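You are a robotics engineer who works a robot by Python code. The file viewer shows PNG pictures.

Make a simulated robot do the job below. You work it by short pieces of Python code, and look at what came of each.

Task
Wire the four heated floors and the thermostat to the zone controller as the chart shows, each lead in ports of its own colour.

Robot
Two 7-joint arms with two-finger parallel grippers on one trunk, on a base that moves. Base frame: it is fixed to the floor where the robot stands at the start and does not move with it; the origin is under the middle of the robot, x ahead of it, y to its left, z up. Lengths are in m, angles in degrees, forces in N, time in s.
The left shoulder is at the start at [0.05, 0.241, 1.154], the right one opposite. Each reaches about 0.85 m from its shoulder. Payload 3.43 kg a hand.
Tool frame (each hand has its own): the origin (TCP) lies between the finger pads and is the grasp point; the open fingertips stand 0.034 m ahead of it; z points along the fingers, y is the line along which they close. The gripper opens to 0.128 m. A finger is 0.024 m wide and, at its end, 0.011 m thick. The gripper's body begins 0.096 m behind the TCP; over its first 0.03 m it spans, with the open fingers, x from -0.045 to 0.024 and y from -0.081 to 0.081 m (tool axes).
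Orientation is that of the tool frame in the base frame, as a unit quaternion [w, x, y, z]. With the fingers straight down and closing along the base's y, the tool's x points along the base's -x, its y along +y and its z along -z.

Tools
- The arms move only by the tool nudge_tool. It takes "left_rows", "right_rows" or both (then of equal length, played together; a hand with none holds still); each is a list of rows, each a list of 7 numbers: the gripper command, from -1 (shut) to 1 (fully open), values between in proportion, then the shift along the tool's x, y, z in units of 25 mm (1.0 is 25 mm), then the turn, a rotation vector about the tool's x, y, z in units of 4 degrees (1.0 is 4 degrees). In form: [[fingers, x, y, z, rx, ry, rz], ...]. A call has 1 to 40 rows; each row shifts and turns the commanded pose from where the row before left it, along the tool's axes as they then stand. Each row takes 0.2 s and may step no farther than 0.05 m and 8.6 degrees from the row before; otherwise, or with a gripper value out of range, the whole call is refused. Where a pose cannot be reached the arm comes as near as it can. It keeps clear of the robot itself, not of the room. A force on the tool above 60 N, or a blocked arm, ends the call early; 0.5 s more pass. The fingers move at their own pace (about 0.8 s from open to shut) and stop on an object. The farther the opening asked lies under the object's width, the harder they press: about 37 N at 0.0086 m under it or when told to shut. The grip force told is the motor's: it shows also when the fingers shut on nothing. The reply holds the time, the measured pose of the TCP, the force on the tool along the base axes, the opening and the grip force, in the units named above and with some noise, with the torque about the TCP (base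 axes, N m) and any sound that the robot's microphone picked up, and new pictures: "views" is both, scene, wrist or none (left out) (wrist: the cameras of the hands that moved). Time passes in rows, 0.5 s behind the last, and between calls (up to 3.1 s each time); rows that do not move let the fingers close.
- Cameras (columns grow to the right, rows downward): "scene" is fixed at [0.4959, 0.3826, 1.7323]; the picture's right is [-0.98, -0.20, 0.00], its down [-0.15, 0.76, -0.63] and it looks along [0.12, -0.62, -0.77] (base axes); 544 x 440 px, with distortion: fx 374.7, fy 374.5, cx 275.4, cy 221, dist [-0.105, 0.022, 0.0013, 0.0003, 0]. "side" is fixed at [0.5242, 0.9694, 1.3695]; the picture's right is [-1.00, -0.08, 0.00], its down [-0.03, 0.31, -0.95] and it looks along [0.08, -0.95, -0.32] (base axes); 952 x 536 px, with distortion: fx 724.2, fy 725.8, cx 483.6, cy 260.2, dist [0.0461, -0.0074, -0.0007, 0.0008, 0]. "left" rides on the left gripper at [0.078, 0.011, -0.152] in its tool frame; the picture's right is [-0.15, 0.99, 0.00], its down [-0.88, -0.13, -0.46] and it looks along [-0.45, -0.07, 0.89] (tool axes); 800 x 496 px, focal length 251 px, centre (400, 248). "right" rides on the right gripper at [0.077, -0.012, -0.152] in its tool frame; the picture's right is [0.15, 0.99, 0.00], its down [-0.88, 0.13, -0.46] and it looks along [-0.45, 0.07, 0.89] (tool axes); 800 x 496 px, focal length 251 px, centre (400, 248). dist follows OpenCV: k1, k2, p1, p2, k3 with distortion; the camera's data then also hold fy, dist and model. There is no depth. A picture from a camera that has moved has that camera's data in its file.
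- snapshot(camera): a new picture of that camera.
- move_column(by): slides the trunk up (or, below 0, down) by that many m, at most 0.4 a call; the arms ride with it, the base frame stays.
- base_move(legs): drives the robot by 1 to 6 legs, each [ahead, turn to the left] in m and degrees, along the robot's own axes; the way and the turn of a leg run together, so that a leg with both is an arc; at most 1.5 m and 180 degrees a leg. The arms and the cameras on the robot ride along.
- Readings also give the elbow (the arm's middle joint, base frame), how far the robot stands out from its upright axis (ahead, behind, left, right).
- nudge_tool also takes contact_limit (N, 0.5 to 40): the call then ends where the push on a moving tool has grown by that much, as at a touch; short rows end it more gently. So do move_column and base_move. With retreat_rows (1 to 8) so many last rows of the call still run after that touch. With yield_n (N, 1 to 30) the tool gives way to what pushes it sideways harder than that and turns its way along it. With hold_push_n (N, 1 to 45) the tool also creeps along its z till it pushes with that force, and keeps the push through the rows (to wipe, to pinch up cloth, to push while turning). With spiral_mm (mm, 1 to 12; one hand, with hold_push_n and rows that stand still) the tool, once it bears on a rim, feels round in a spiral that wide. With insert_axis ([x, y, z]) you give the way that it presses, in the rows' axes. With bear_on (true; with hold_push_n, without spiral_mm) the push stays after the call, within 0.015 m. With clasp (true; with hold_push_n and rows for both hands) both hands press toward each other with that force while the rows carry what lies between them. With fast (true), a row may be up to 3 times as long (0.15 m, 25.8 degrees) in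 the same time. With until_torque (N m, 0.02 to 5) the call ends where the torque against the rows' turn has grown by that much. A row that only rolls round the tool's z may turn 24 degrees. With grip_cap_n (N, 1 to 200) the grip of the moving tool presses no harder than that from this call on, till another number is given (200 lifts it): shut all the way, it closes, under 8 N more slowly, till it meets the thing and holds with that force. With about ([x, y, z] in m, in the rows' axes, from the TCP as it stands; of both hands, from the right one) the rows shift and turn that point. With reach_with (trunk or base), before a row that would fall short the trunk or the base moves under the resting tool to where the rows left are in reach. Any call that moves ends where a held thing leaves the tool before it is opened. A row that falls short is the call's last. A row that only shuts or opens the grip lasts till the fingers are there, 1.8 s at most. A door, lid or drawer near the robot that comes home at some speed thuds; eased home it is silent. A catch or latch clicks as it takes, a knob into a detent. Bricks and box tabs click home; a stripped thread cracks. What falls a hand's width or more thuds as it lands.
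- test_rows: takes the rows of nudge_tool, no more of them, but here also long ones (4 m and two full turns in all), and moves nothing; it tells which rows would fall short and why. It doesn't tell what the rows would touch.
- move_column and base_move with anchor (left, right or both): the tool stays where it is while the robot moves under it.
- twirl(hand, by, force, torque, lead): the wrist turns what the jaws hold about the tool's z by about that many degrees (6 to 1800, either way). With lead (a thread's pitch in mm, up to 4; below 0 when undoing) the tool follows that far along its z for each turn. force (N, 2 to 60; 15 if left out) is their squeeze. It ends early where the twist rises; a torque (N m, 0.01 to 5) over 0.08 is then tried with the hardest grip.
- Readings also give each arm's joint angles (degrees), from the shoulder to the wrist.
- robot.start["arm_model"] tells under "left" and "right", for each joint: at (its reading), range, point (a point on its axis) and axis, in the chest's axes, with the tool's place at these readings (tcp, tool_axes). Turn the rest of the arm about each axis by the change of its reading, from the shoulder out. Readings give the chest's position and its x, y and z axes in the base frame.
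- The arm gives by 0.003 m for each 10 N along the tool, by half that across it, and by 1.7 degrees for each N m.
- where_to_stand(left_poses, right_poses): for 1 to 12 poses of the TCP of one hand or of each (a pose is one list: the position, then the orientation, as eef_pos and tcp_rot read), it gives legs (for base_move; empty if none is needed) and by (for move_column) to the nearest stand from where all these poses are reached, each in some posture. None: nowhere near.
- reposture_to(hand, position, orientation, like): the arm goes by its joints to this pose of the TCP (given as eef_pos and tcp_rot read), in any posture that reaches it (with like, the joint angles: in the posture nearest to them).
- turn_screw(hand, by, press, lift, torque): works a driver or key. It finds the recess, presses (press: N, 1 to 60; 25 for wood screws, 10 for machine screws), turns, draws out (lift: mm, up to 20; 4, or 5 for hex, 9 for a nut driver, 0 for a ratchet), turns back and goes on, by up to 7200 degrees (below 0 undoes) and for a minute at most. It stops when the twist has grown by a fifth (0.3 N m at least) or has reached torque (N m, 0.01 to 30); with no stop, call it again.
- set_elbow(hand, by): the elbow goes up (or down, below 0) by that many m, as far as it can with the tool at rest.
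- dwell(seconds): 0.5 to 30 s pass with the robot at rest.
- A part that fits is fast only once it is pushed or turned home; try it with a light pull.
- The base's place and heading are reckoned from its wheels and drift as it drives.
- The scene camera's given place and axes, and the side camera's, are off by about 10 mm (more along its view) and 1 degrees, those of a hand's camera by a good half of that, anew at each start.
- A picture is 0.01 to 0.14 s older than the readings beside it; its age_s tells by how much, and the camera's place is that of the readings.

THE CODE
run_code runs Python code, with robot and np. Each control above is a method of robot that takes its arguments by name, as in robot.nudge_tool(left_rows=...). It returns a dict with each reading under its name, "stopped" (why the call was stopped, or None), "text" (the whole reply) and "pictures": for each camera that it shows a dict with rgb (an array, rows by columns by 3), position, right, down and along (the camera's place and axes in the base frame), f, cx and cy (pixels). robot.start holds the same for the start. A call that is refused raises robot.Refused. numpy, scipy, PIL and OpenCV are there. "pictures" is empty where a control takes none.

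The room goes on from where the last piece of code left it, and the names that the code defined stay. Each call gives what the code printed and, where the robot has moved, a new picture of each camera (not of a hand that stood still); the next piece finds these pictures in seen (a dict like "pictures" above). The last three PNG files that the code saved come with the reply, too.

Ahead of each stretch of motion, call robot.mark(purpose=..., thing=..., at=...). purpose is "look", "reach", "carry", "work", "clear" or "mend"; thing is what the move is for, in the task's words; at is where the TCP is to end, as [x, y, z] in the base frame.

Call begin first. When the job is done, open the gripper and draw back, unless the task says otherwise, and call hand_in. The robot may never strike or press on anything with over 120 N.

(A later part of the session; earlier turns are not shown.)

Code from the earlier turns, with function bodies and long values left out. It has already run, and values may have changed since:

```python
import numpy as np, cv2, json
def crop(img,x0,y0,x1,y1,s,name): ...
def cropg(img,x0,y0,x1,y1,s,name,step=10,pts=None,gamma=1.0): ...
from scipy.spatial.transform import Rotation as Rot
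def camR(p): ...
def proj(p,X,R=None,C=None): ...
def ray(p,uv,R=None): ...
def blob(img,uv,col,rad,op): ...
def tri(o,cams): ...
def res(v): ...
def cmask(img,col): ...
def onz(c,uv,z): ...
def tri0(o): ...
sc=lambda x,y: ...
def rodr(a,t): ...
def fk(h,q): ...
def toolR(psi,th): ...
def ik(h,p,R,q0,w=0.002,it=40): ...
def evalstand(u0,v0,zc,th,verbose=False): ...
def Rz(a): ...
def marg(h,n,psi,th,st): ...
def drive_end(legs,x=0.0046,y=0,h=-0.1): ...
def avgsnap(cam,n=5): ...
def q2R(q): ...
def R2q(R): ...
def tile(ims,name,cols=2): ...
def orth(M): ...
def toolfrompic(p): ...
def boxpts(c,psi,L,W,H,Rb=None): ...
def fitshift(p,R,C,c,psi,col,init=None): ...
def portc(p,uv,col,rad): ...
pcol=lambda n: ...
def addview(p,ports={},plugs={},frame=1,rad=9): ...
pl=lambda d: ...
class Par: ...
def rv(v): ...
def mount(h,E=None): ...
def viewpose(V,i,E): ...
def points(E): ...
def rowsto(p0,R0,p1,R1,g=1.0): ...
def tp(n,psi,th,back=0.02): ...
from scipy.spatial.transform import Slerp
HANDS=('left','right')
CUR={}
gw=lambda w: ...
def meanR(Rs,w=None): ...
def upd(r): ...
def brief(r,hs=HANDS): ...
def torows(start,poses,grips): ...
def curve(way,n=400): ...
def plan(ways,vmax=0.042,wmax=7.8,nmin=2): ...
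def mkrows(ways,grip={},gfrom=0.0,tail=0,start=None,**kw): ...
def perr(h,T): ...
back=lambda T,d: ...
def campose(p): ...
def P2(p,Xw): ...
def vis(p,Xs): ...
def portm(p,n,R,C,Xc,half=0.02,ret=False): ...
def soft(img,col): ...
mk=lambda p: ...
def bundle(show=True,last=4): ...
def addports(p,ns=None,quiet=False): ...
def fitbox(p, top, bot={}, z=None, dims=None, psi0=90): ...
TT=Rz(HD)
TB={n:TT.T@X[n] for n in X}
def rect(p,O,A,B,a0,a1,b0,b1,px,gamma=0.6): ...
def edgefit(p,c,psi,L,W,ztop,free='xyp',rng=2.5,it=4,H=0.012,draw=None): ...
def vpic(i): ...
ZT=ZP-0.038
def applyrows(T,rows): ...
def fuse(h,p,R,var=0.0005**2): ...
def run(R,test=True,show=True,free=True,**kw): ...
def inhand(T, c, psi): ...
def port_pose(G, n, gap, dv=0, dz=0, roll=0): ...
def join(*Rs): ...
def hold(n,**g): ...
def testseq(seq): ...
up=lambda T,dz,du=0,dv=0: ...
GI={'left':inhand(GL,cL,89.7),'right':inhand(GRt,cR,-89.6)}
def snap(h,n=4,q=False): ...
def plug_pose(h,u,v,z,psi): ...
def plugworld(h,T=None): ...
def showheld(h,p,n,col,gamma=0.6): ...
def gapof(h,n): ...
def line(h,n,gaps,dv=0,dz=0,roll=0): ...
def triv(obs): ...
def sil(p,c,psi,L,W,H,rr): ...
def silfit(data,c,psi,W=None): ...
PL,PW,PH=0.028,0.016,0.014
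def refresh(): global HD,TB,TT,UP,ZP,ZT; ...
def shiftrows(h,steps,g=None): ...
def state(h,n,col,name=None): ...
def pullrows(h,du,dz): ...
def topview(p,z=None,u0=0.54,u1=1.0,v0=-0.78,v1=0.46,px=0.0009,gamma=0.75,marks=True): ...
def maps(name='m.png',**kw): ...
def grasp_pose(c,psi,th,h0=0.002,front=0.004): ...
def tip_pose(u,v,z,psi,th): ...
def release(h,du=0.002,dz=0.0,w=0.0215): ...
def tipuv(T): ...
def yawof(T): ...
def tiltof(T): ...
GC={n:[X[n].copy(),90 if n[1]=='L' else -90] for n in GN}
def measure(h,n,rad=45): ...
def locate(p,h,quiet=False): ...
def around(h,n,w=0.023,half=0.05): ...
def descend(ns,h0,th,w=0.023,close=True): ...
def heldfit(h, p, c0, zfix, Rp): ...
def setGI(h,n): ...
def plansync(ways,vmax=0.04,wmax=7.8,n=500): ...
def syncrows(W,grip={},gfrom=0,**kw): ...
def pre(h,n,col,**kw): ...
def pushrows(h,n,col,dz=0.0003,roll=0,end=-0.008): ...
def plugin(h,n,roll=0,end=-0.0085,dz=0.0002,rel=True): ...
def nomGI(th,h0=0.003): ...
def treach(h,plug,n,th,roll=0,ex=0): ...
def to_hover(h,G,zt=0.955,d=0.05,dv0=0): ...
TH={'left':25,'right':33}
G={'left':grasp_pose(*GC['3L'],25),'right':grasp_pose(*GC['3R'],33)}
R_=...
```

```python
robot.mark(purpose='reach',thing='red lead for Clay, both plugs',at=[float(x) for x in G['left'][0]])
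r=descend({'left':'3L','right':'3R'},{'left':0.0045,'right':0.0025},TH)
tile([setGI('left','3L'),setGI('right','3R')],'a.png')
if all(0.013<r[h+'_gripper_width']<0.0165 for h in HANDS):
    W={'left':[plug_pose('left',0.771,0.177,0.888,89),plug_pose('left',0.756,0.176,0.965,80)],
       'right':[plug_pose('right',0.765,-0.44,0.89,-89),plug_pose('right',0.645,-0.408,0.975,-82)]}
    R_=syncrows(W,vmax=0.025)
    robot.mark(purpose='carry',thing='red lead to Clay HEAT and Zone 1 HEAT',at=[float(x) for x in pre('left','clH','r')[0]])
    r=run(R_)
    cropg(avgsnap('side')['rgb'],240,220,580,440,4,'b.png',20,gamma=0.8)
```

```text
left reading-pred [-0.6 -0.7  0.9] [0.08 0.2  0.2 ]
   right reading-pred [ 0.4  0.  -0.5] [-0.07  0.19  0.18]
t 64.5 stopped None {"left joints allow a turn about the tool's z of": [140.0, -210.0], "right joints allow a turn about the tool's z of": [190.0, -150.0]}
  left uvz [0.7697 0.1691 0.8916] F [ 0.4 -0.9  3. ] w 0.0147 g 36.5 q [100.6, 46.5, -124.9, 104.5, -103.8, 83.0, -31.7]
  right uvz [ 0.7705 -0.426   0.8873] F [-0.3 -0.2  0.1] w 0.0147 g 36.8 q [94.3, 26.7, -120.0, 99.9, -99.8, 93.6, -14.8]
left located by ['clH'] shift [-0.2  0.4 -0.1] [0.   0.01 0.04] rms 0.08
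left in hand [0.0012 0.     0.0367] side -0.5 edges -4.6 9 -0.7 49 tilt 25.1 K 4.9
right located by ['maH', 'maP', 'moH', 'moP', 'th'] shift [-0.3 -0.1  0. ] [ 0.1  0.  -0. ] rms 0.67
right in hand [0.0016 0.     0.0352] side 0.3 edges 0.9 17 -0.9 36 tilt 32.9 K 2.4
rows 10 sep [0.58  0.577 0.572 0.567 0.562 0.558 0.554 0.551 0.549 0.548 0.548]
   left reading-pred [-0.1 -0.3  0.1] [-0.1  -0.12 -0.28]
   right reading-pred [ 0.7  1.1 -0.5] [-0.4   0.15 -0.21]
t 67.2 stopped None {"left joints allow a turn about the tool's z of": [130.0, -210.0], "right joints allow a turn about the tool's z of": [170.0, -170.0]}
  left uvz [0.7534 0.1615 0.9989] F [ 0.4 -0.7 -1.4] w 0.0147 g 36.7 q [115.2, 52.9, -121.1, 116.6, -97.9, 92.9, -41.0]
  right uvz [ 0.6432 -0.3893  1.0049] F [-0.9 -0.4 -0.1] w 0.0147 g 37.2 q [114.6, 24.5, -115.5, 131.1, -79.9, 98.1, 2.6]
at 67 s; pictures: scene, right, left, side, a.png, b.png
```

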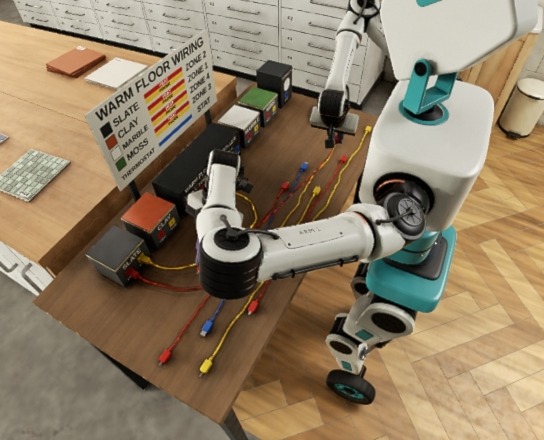

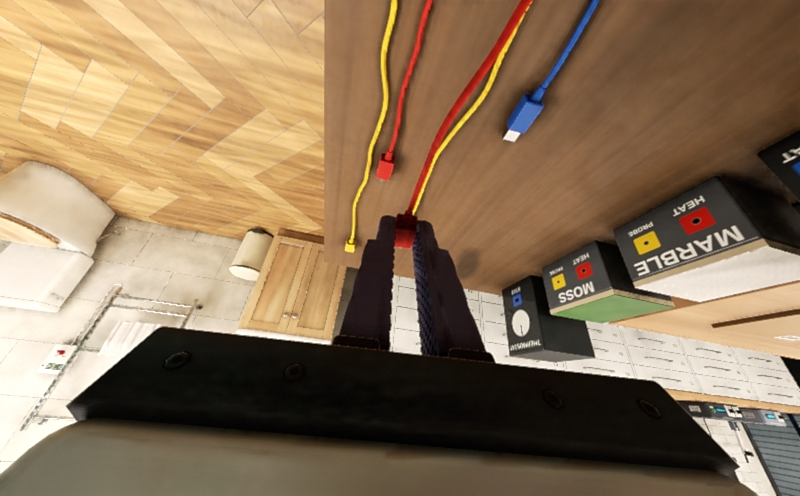

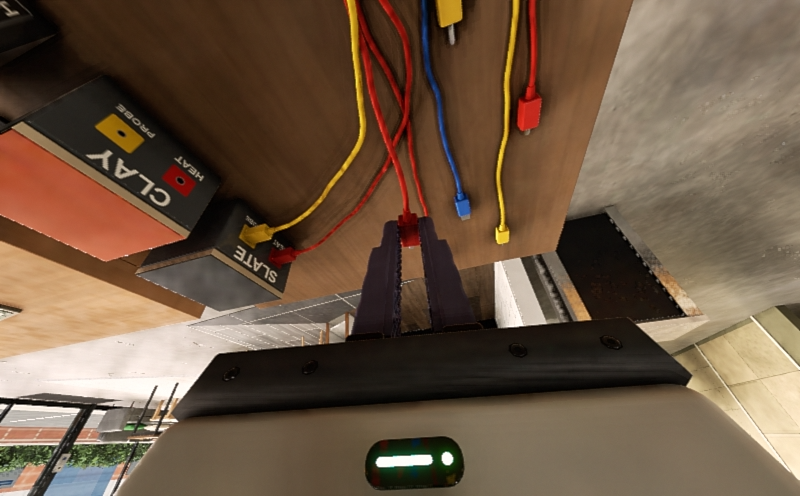

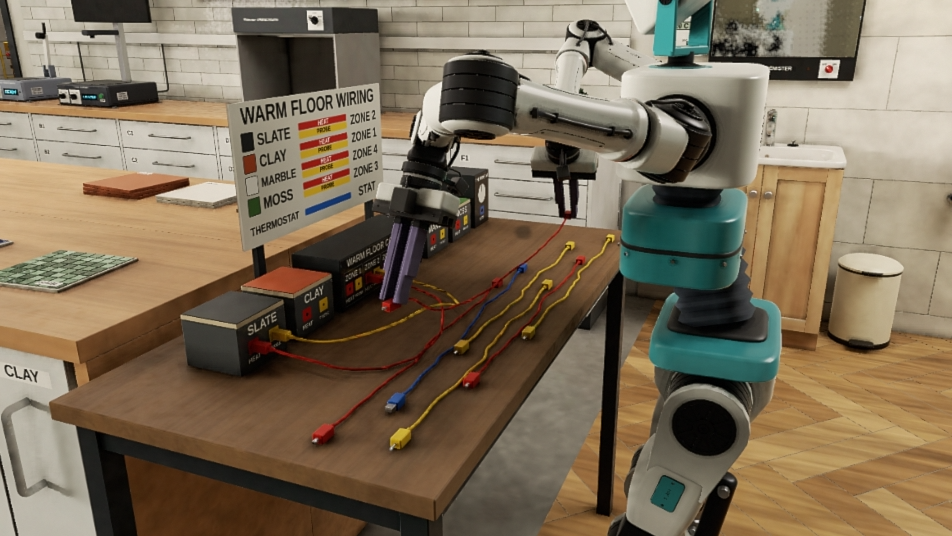

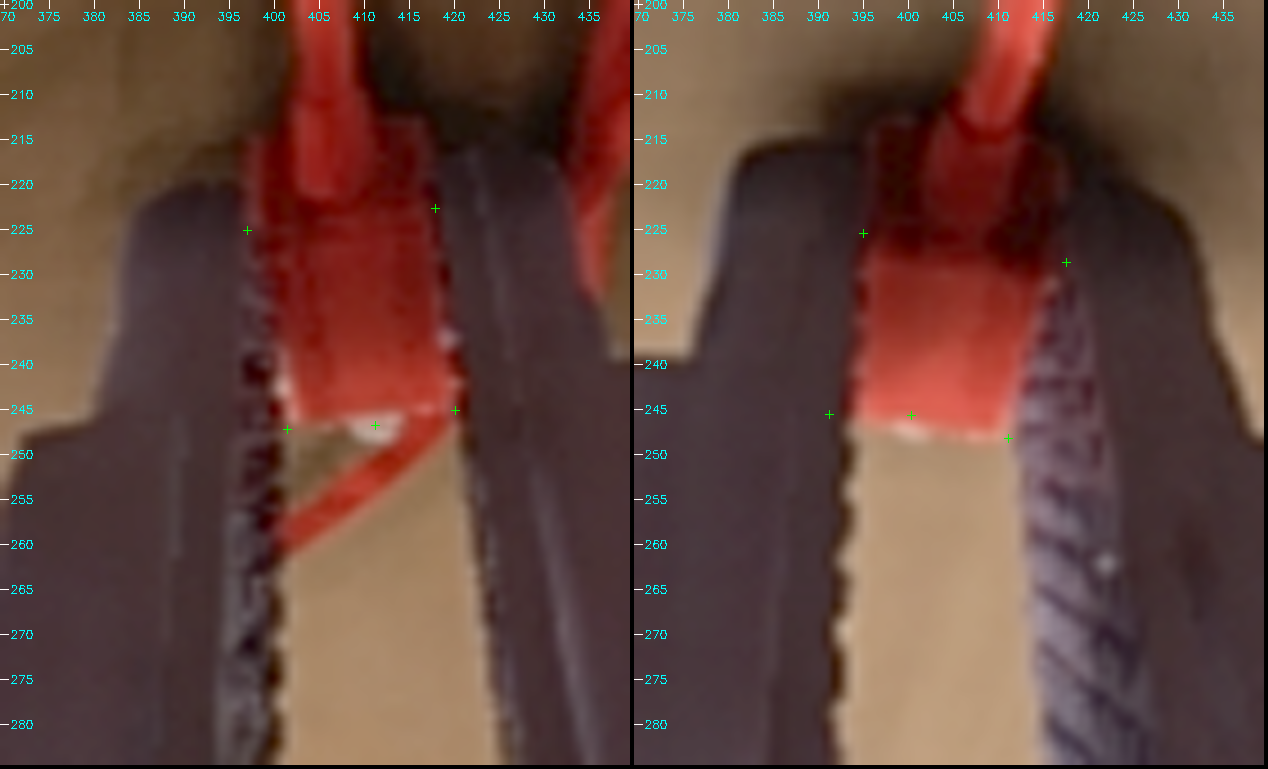

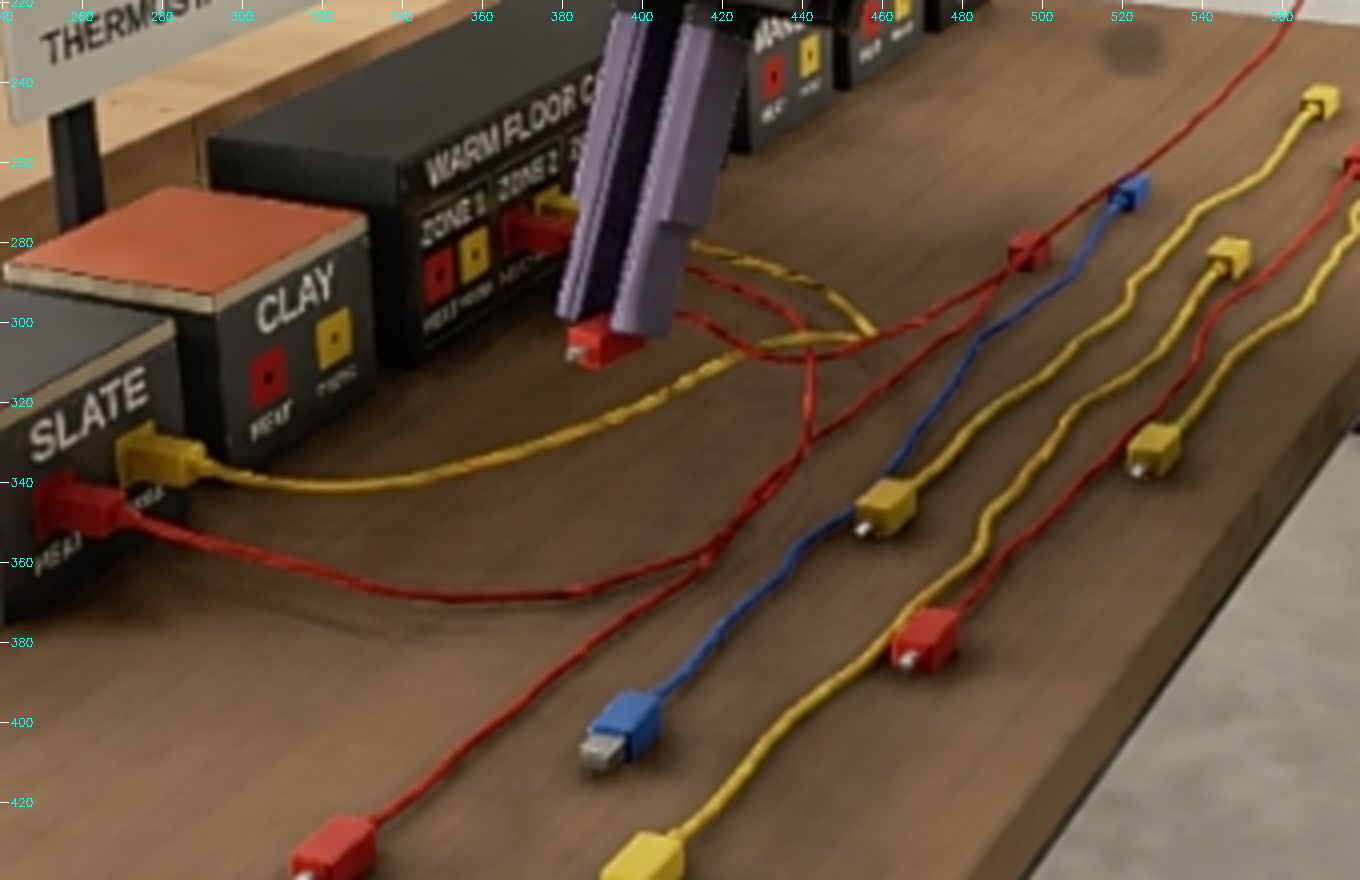

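```python
def plug_pose(h,u,v,z,psi,roll=0):
    Rp=TT@Rz(psi)@Rot.from_euler('x',roll,degrees=True).as_matrix();R=Rp@GI[h][1].T;return TT@np.array([u,v,z])-R@GI[h][0],R
W={'left':[plug_pose('left',0.81,0.11,0.975,52),plug_pose('left',0.87,0.07,0.95,16),plug_pose('left',0.908,0.106,0.905,2),pre('left','clH','r')],
   'right':[plug_pose('right',0.75,-0.37,0.975,-55),plug_pose('right',0.85,-0.26,0.955,-22),plug_pose('right',0.88,-0.175,0.935,-8,3),plug_pose('right',0.885,-0.16,0.93,-5,4)]}
R_=syncrows(W,vmax=0.035)
robot.mark(purpose='carry',thing='red lead to Clay HEAT and Zone 1 HEAT',at=[float(x) for x in W['left'][-1][0]])
r=run(R_)
tile([state('left','clH','r')],'a.png',1)
cropg(avgsnap('side')['rgb'],240,220,580,440,4,'b.png',20,gamma=0.8)
```

```text
rows 14 sep [0.547 0.538 0.519 0.492 0.464 0.44  0.413 0.383 0.353 0.326 0.303 0.289 0.281 0.277 0.276]
   left reading-pred [ 0.1  0.5 -0. ] [-0.24  0.16  0.19]
   right reading-pred [-1.   0.7  1.8] [ 0.17 -0.42  0.18]
t 70.4 stopped None {"left joints allow a turn about the tool's z of": [40.0, -310.0], "right joints allow a turn about the tool's z of": [280.0, -100.0]}
  left uvz [0.9176 0.1117 0.9245] F [-0.2 -0.6  0. ] w 0.0147 g 36.8 q [101.6, 48.0, -120.6, 93.3, -103.8, 50.2, -128.1]
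  right uvz [ 0.8661 -0.1599  0.9622] F [-0.1 -0.2 -0.6] w 0.0147 g 36.9 q [103.5, 6.2, -115.1, 95.8, -114.6, 66.3, -73.5]
left located by ['1H', '1P', '3P', '4H', '4P'] shift [-0.1  0.5 -0.1] [-0.09 -0.   -0.02] rms 0.58
left clH gap,dv,dz [19.9  0.7  0.1] rot [-0.3  0.1  0.1]
at 70 s; pictures: scene, right, left, side, a.png, b.png
```

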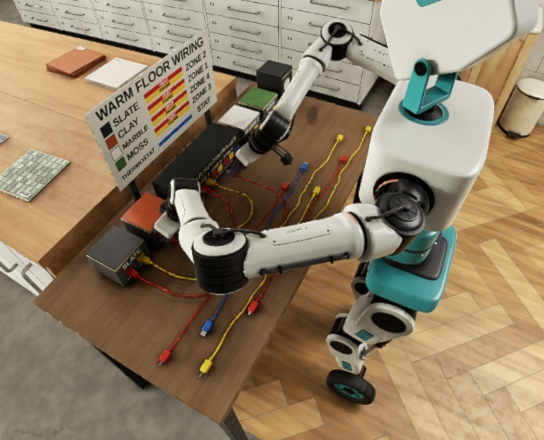

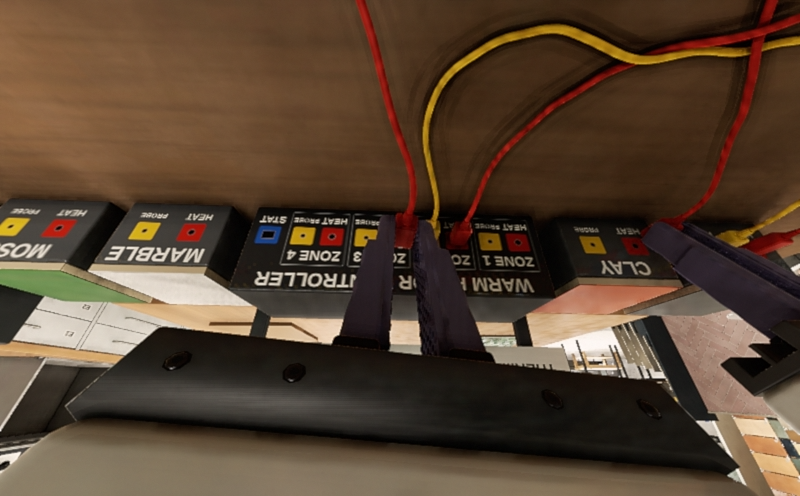

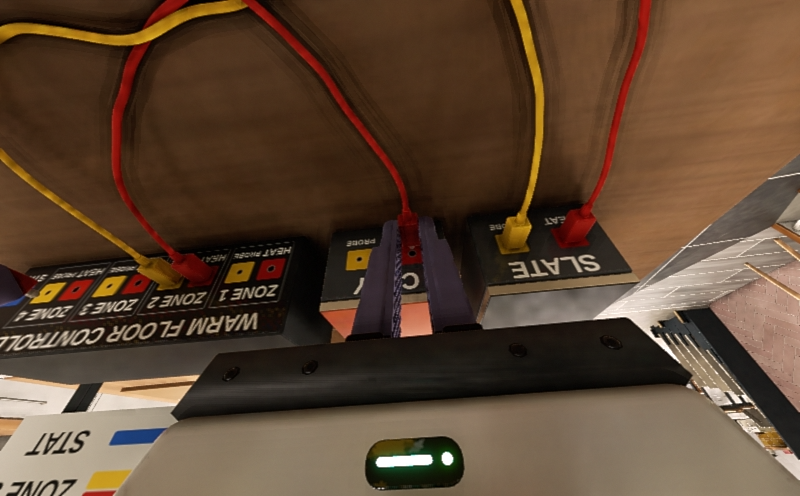

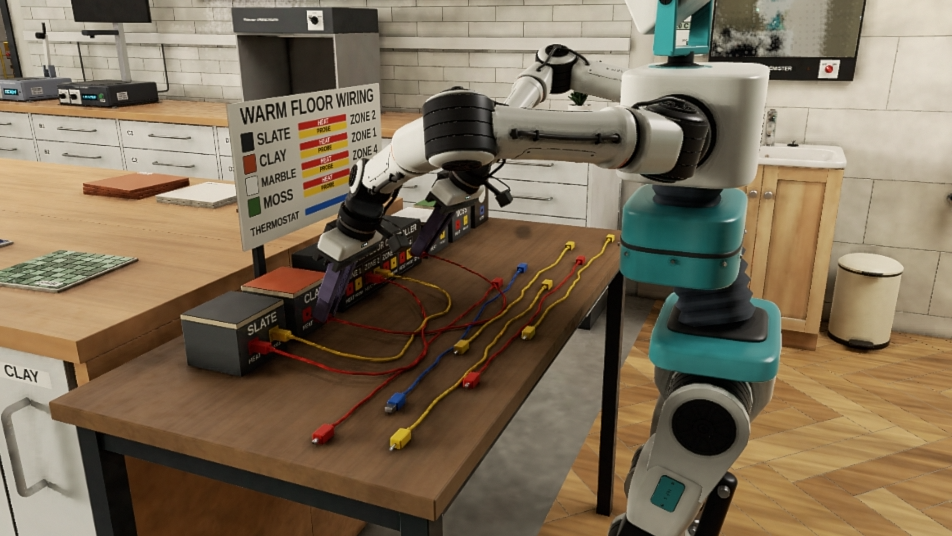

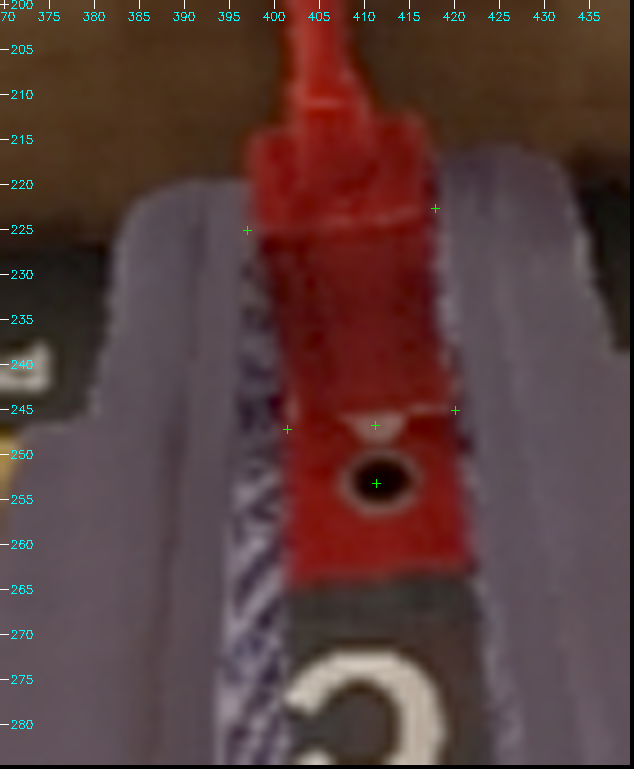

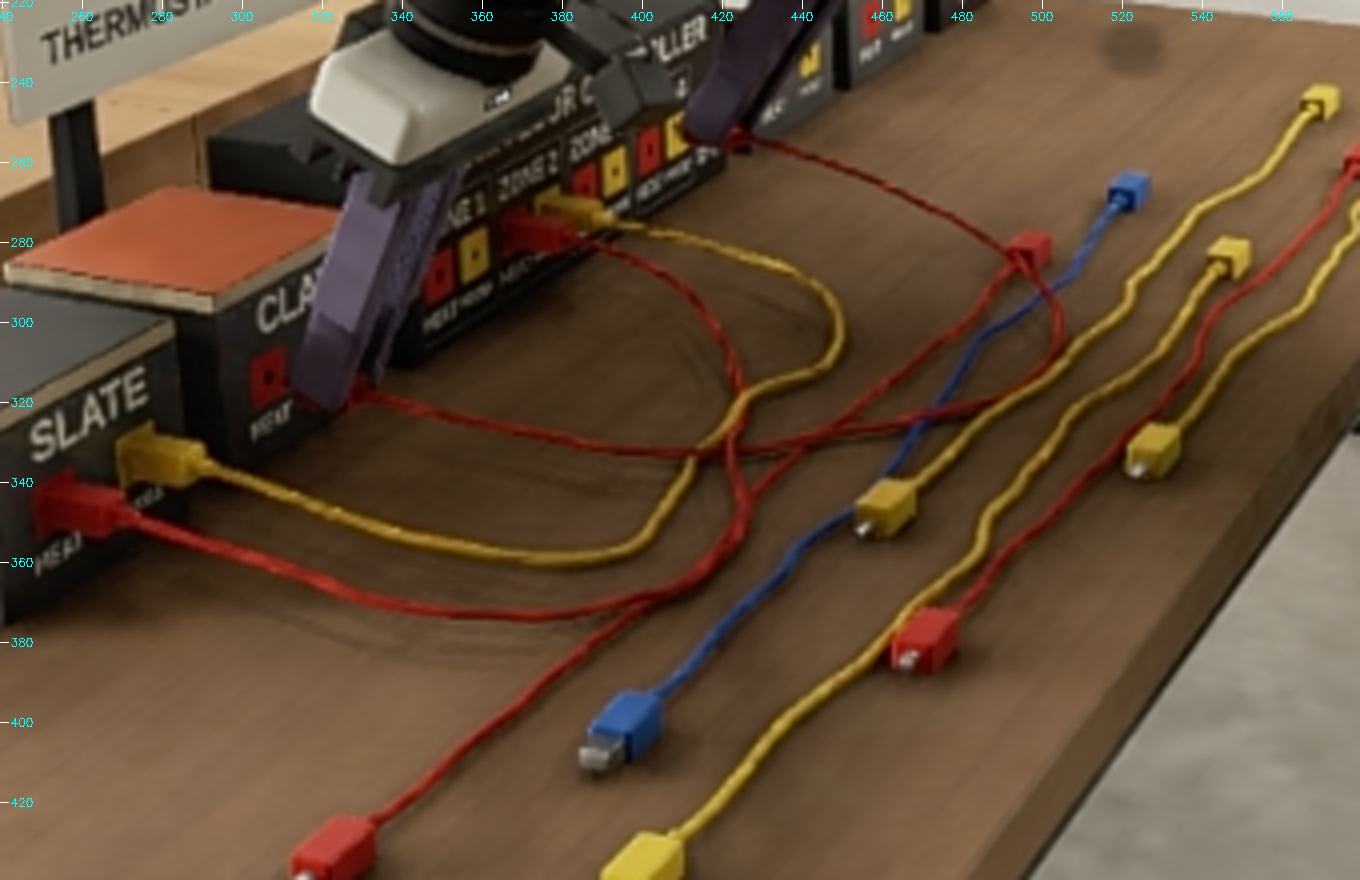

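```python
ok,ims=plugin('left','clH');tile(ims,'a.png')
```

```text
t 73.5 stopped None {"left joints allow a turn about the tool's z of": [40.0, -310.0], 'heard': 'snap'}
  left uvz [0.9367 0.1112 0.9257] F [-18.6   0.6   2.6] w 0.0147 g 36.9 q [100.2, 44.2, -119.2, 86.4, -99.3, 51.4, -133.4]
left located by ['clP', '1H', '1P', '3P', '4H', '4P'] shift [-0.5 -0.  -0.2] [ 0.    0.01 -0.04] rms 0.28
left clH gap,dv,dz [2.  0.1 0.7] rot [ 0.5  1.4 -0.3]
t 74.8 stopped None {"left joints allow a turn about the tool's z of": [40.0, -310.0]}
  left uvz [0.9357 0.1107 0.9243] F [ 3.  -1.3 -1.7] w 0.0147 g 37.1 q [100.4, 45.7, -119.6, 89.1, -102.5, 50.0, -130.8]
left located by ['clP', '1H', '1P', '3P', '4H', '4P'] shift [-0.5  0.1  0.2] [-0.    0.   -0.08] rms 0.37
left clH gap,dv,dz [1.9 0.  0.5] rot [ 0.3 -0.3 -0.5]
t 75.7 stopped None {"left joints allow a turn about the tool's z of": [40.0, -310.0]}
  left uvz [0.9354 0.1099 0.9223] F [ 0.1 -0.3  1.1] w 0.0215 g 0.0 q [100.2, 45.5, -119.5, 88.6, -102.1, 50.1, -130.8]
OK clH
at 76 s; pictures: scene, left, side, a.png
```

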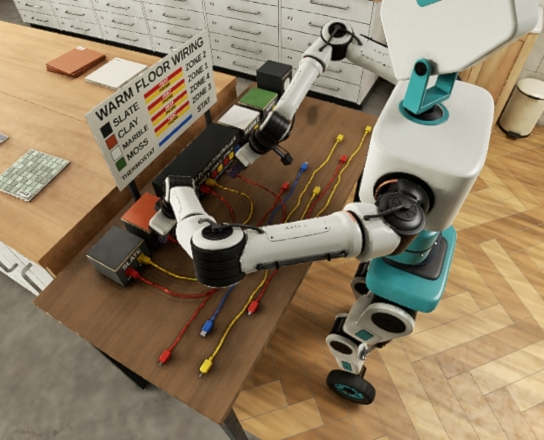

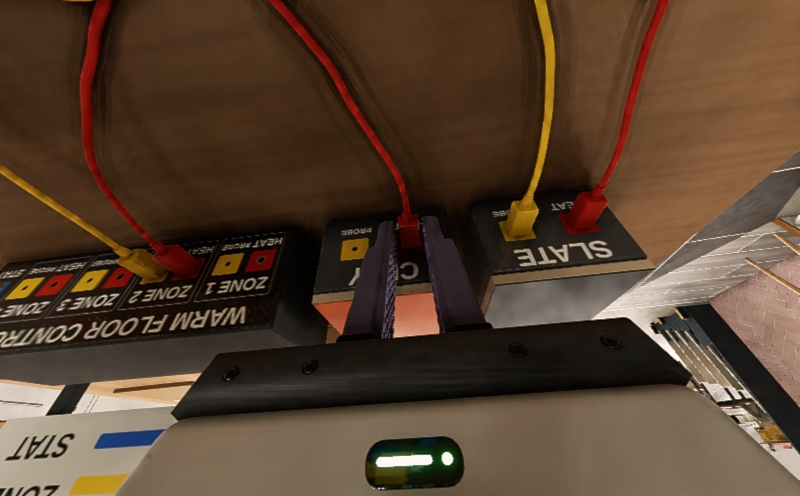

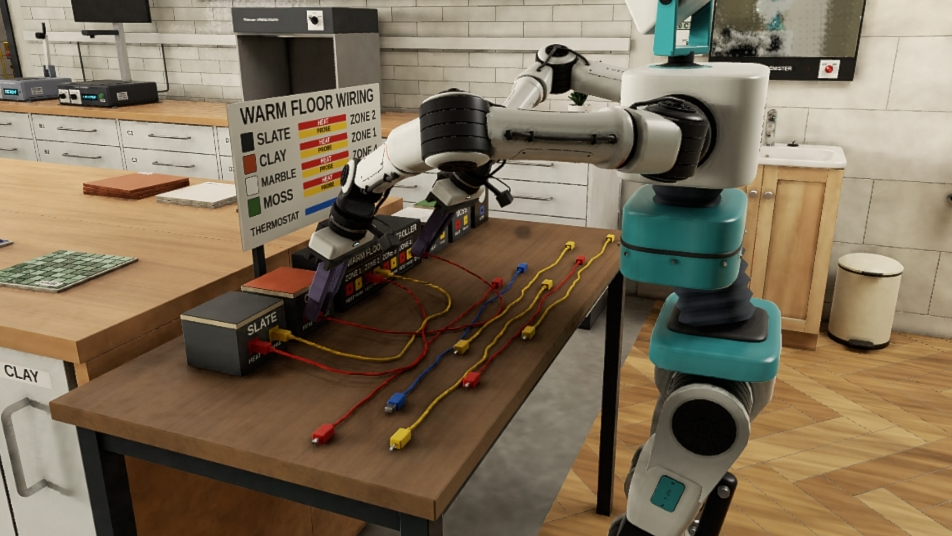

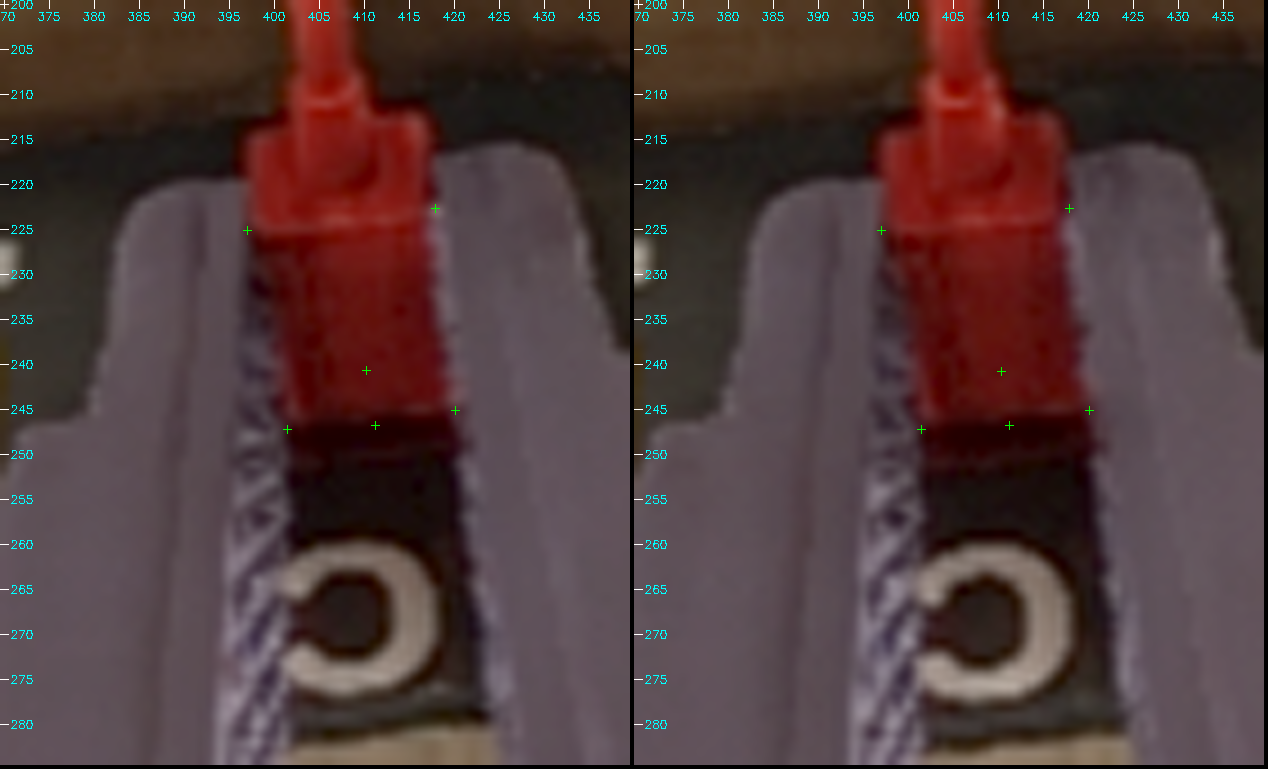

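```python
W={'left':[up(CUR['left'],0.03,-0.012),tip_pose(0.86,0.21,0.955,25,30),tip_pose(0.77,0.28,0.955,55,34)],
   'right':[plug_pose('right',0.888,-0.145,0.93,-4,5),plug_pose('right',0.905,-0.04,0.915,-1,9.5),pre('right','1H','r',roll=10)]}
R_=syncrows(W,{'left':gw(0.028)},gfrom=0.4,vmax=0.035)
robot.mark(purpose='carry',thing='red plug to Zone 1 HEAT',at=[float(x) for x in W['right'][-1][0]])
r=run(R_)
tile([state('right','1H','r')],'a.png',1)
print(robot.test_rows(right_rows=pushrows('right','1H','r',0.0002,10,-0.0085))['text'])
```

```text
left reading-pred [1.  1.4 1.1] [ 0.04 -0.15 -0.59]
   right reading-pred [-1.2 -1.8 -0.3] [-0.08 -0.2   0.12]
t 78.4 stopped None {"left joints allow a turn about the tool's z of": [100.0, -250.0], "right joints allow a turn about the tool's z of": [280.0, -80.0]}
  left uvz [0.7601 0.2658 0.9843] F [-0.9  0.2  0.3] w 0.0277 g 0.1 q [112.9, 76.1, -122.8, 124.2, -125.1, 85.9, -75.1]
  right uvz [ 0.9129 -0.0329  0.9204] F [-0.1 -0.1 -0.1] w 0.0147 g 37.1 q [91.1, -13.1, -113.2, 61.8, -113.1, 56.0, -86.9]
right located by ['clP', '3H', '3P', '4H', '4P'] shift [0.2 0.3 0.2] [-0.03 -0.01  0.  ] rms 0.32
right 1H gap,dv,dz [20.3 -0.8  0.3] rot [ 9.9 -0.2  0.1]
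every row is in reach
at 78 s; pictures: scene, right, left, side, a.png
```

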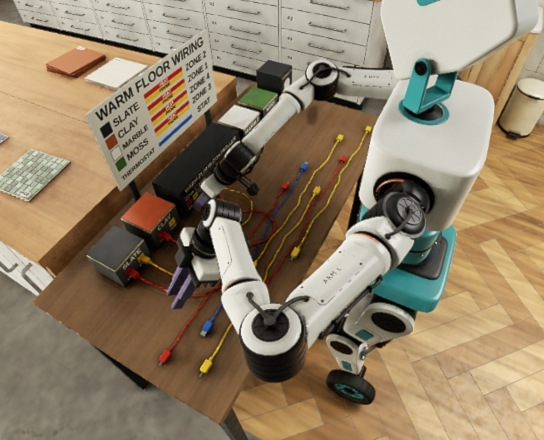

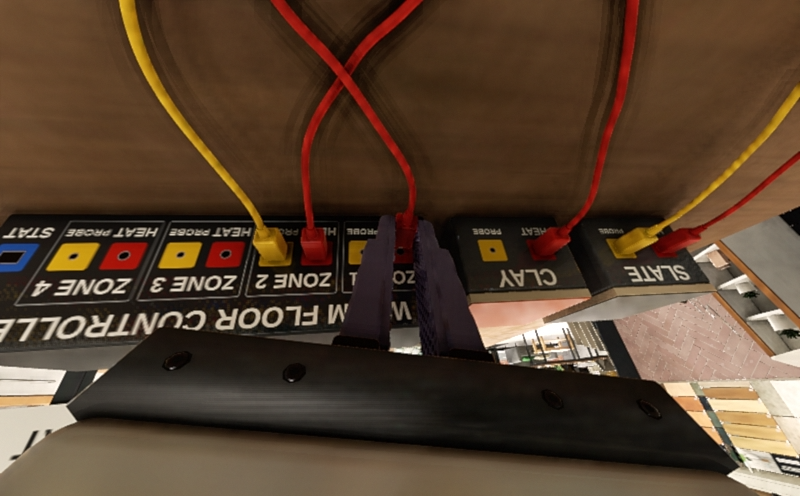

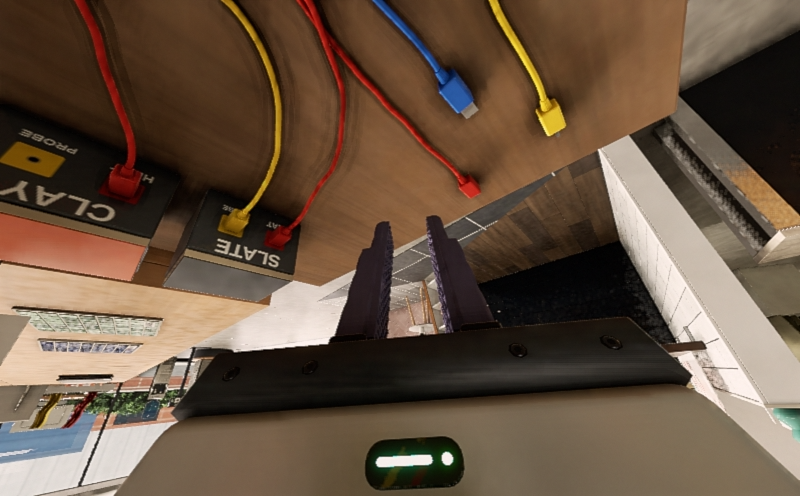

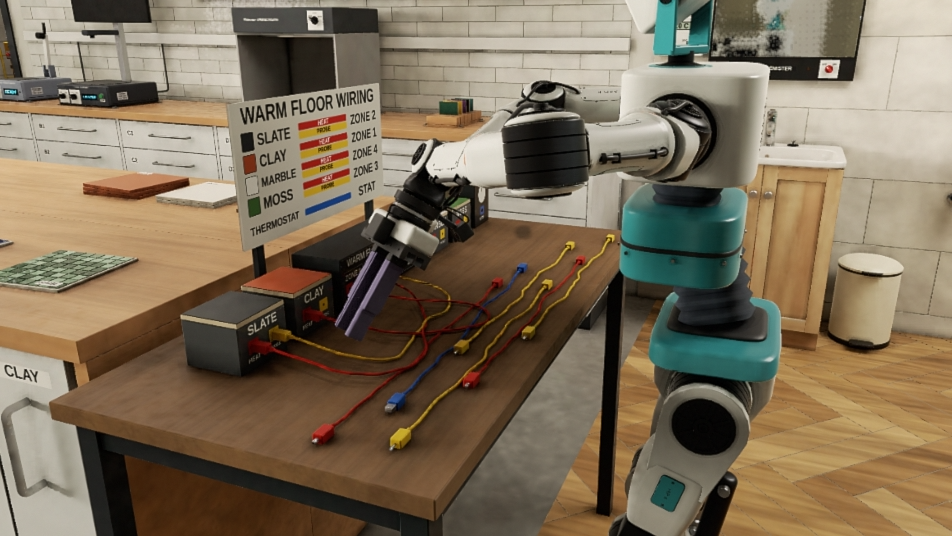

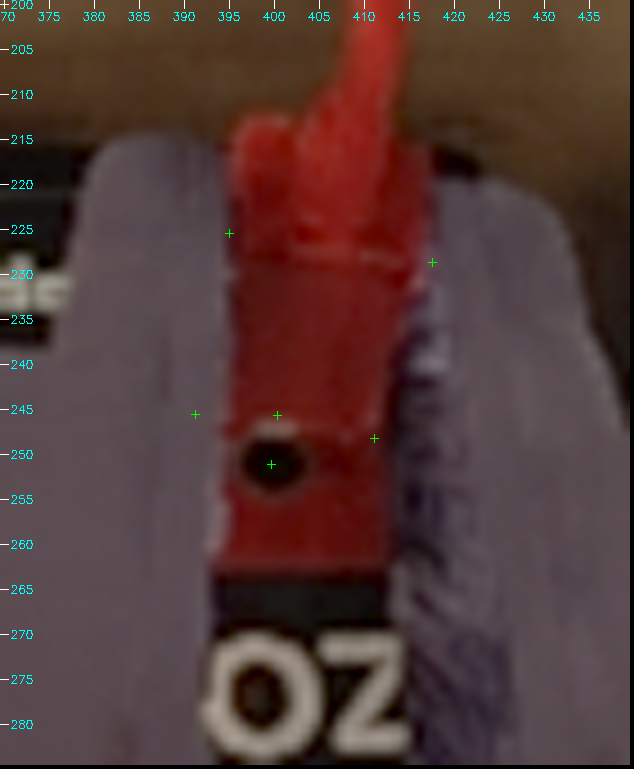

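```python
DV={'left':0.0001,'right':0.0002}
ok,ims=plugin('right','1H',roll=10,end=-0.0075);tile(ims,'a.png');maps()
```

```text
t 81.5 stopped None {"right joints allow a turn about the tool's z of": [280.0, -70.0], 'heard': 'snap'}
  right uvz [ 0.9335 -0.0314  0.9212] F [-17.4  -7.6   1.4] w 0.0147 g 36.9 q [89.1, -15.3, -111.4, 52.3, -108.2, 55.5, -96.2]
right located by ['clP', '3H', '3P', '4H', '4P'] shift [-0.4  0.5  0.2] [-0.02  0.    0.12] rms 0.34
right 1H gap,dv,dz [2.  0.3 0.3] rot [ 9.7  1.6 -0.2]
t 82.8 stopped None {"right joints allow a turn about the tool's z of": [280.0, -80.0]}
  right uvz [ 0.9328 -0.0309  0.9197] F [ 1.8 -0.6 -0.6] w 0.0147 g 36.8 q [89.7, -14.4, -112.4, 55.5, -110.8, 54.9, -92.2]
right located by ['clP', '3H', '3P', '4H', '4P'] shift [-0.5  0.3  0.6] [-0.01 -0.    0.08] rms 0.23
right 1H gap,dv,dz [2.1 0.2 0.3] rot [10.1  0.2 -0.2]
t 83.7 stopped None {"right joints allow a turn about the tool's z of": [280.0, -80.0]}
  right uvz [ 0.9307 -0.0299  0.9191] F [-0.1 -0.2  0.3] w 0.0217 g 0.1 q [89.5, -14.8, -112.4, 55.0, -110.7, 54.9, -92.4]
OK 1H
at 84 s; pictures: scene, right, side, a.png, m.png
```

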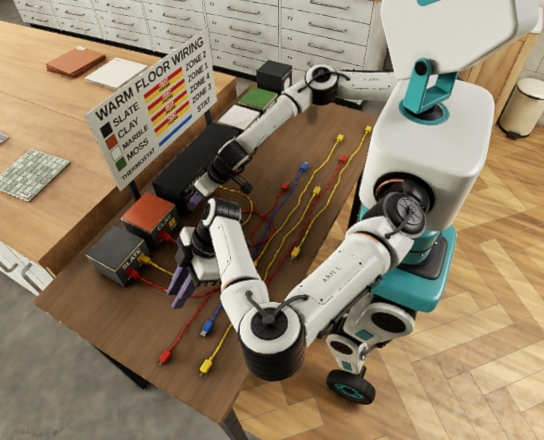

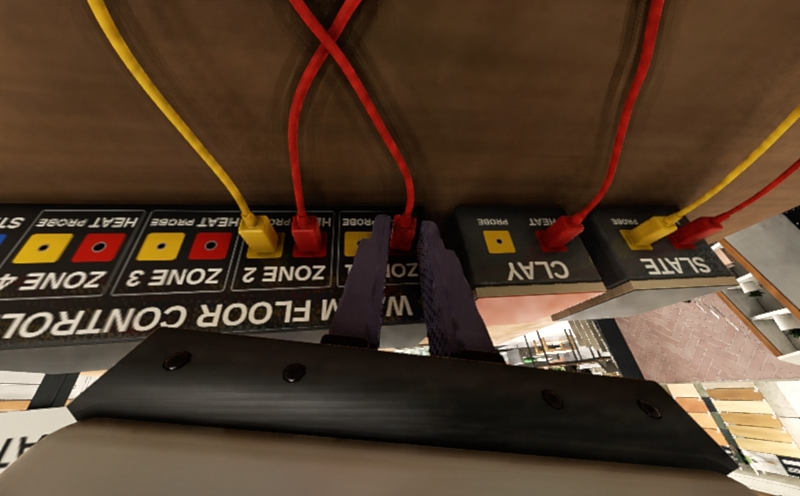

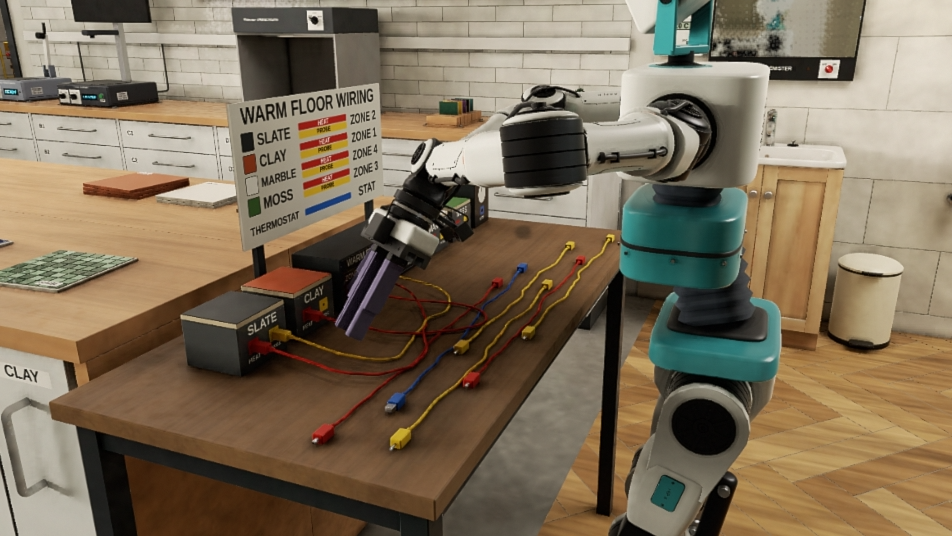

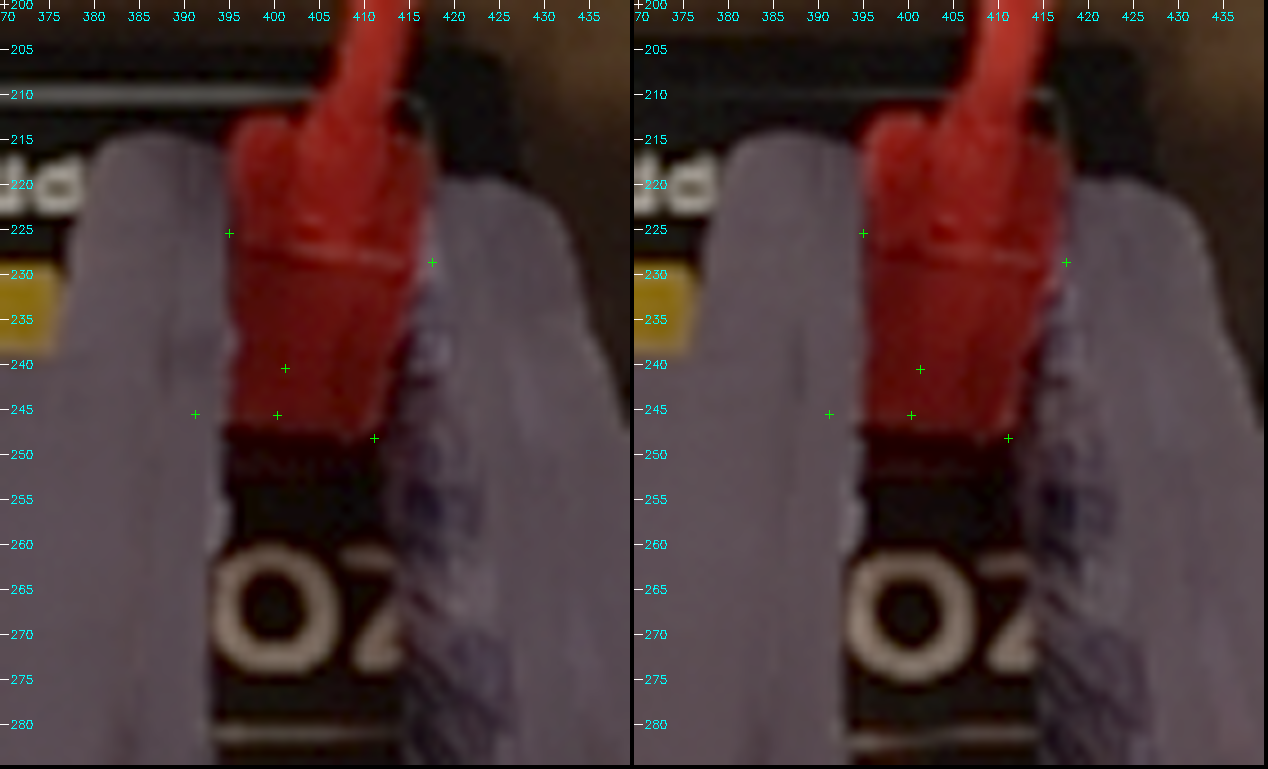

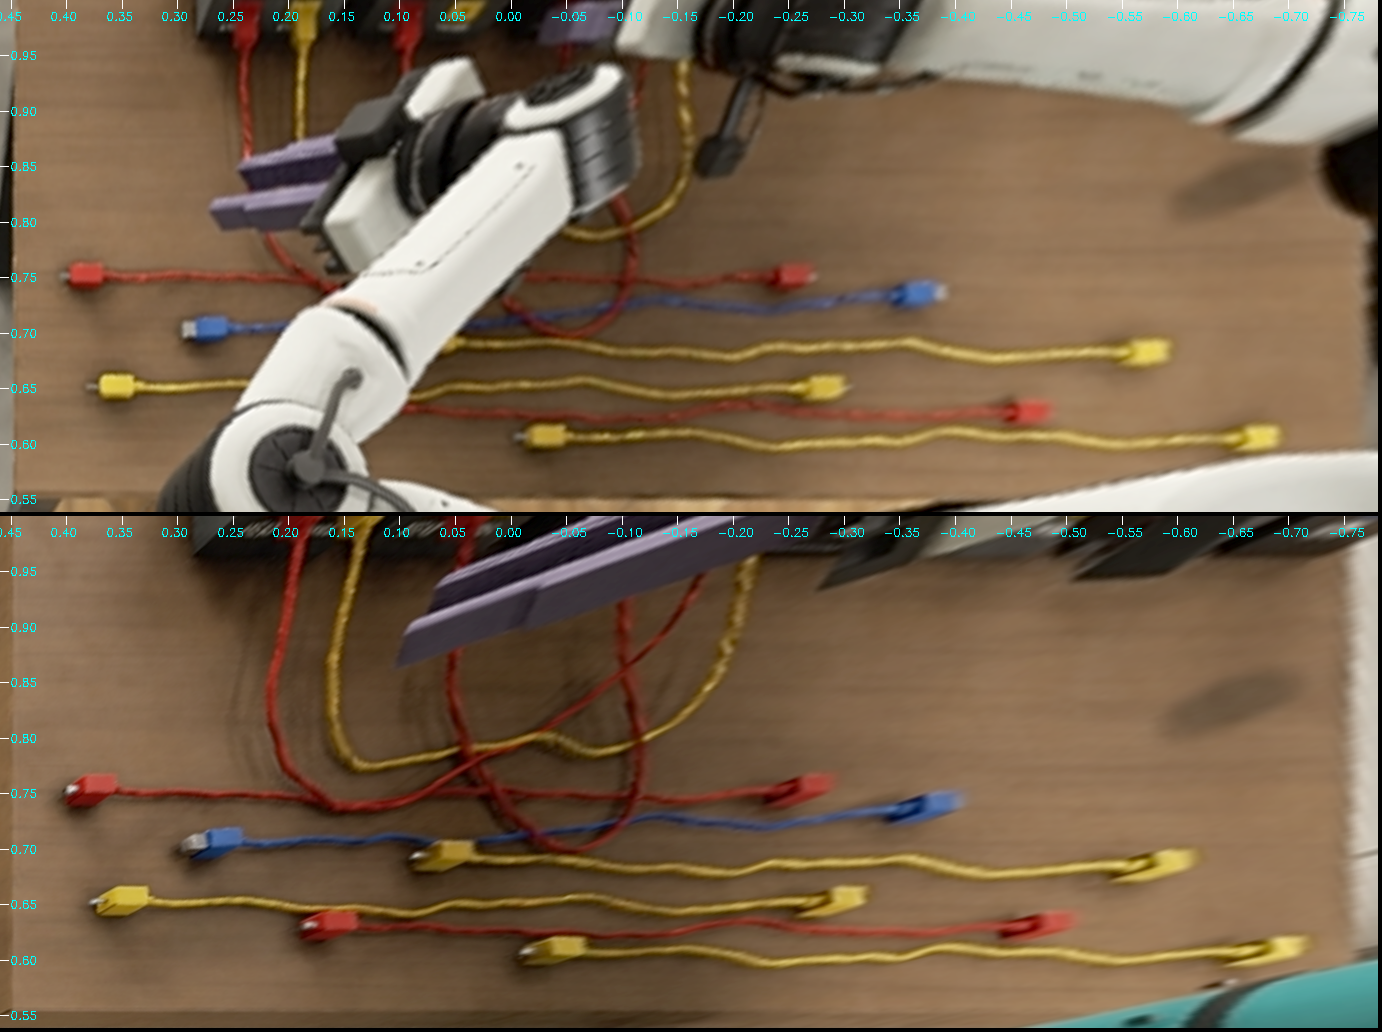

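```python
GC['5L']=[TT@np.array([0.7035,0.270,ZT+PH/2]),92];GC['5R']=[TT@np.array([0.7334,-0.3594,ZT+PH/2]),-87.5]
TH={'left':36,'right':36}
G={'left':grasp_pose(*GC['5L'],36),'right':grasp_pose(*GC['5R'],36)}
def blend(A,B,f): return A[0]+(B[0]-A[0])*f,Slerp([0,1],Rot.from_matrix([A[1],B[1]]))(f).as_matrix()
HLv=back(G['left'],0.05)
W={'left':[blend(CUR['left'],HLv,0.01),blend(CUR['left'],HLv,0.25),blend(CUR['left'],HLv,0.8),HLv],'right':to_hover('right',G['right'],dv0=-0.005)}
robot.mark(purpose='reach',thing='blue lead for the thermostat, both plugs',at=[float(x) for x in G['right'][0]])
r=run(syncrows(W,{h:gw(0.028) for h in HANDS},gfrom=0.35,vmax=0.045))
tile([measure('left','5L'),measure('right','5R'),around('left','5L'),around('right','5R')],'a.png')
```

```text
left reading-pred [-1.   0.4  1. ] [-0.05  0.11 -0.09]
   right reading-pred [ 1.  -1.4  0.2] [-0.03  0.08 -0.22]
t 87.2 stopped None {"left joints allow a turn about the tool's z of": [150.0, -200.0], "right joints allow a turn about the tool's z of": [180.0, -160.0]}
  left uvz [0.7042 0.2213 0.9283] F [ 0.6 -0.6 -0.8] w 0.0277 g 0.0 q [99.2, 58.1, -120.1, 119.1, -113.1, 100.4, -26.6]
  right uvz [ 0.7323 -0.3118  0.9275] F [ 0.2  0.4 -0.2] w 0.0276 g 0.1 q [100.6, 5.8, -119.6, 97.3, -84.8, 96.7, -4.1]
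left pic-est [0.5 1.7 0.7] [ 0.03  0.08 -0.14]
left no ports seen
5L [0.7017 0.2688 0.8573] psi 92.4 moved [-1.8 -1.2] rms 0.2
right pic-est [ 0.6  1.6 -0.2] [-0.07 -0.14 -0.04]
right located by ['4P', 'ST', 'maH', 'maP', 'moH'] shift [0.7 0.8 0.5] [ 0.08 -0.06  0.17] rms 1.49
5R [ 0.7331 -0.3574  0.8573] psi -86.6 moved [-0.3  2. ] rms 0.25
at 87 s; pictures: scene, right, left, side, a.png
```

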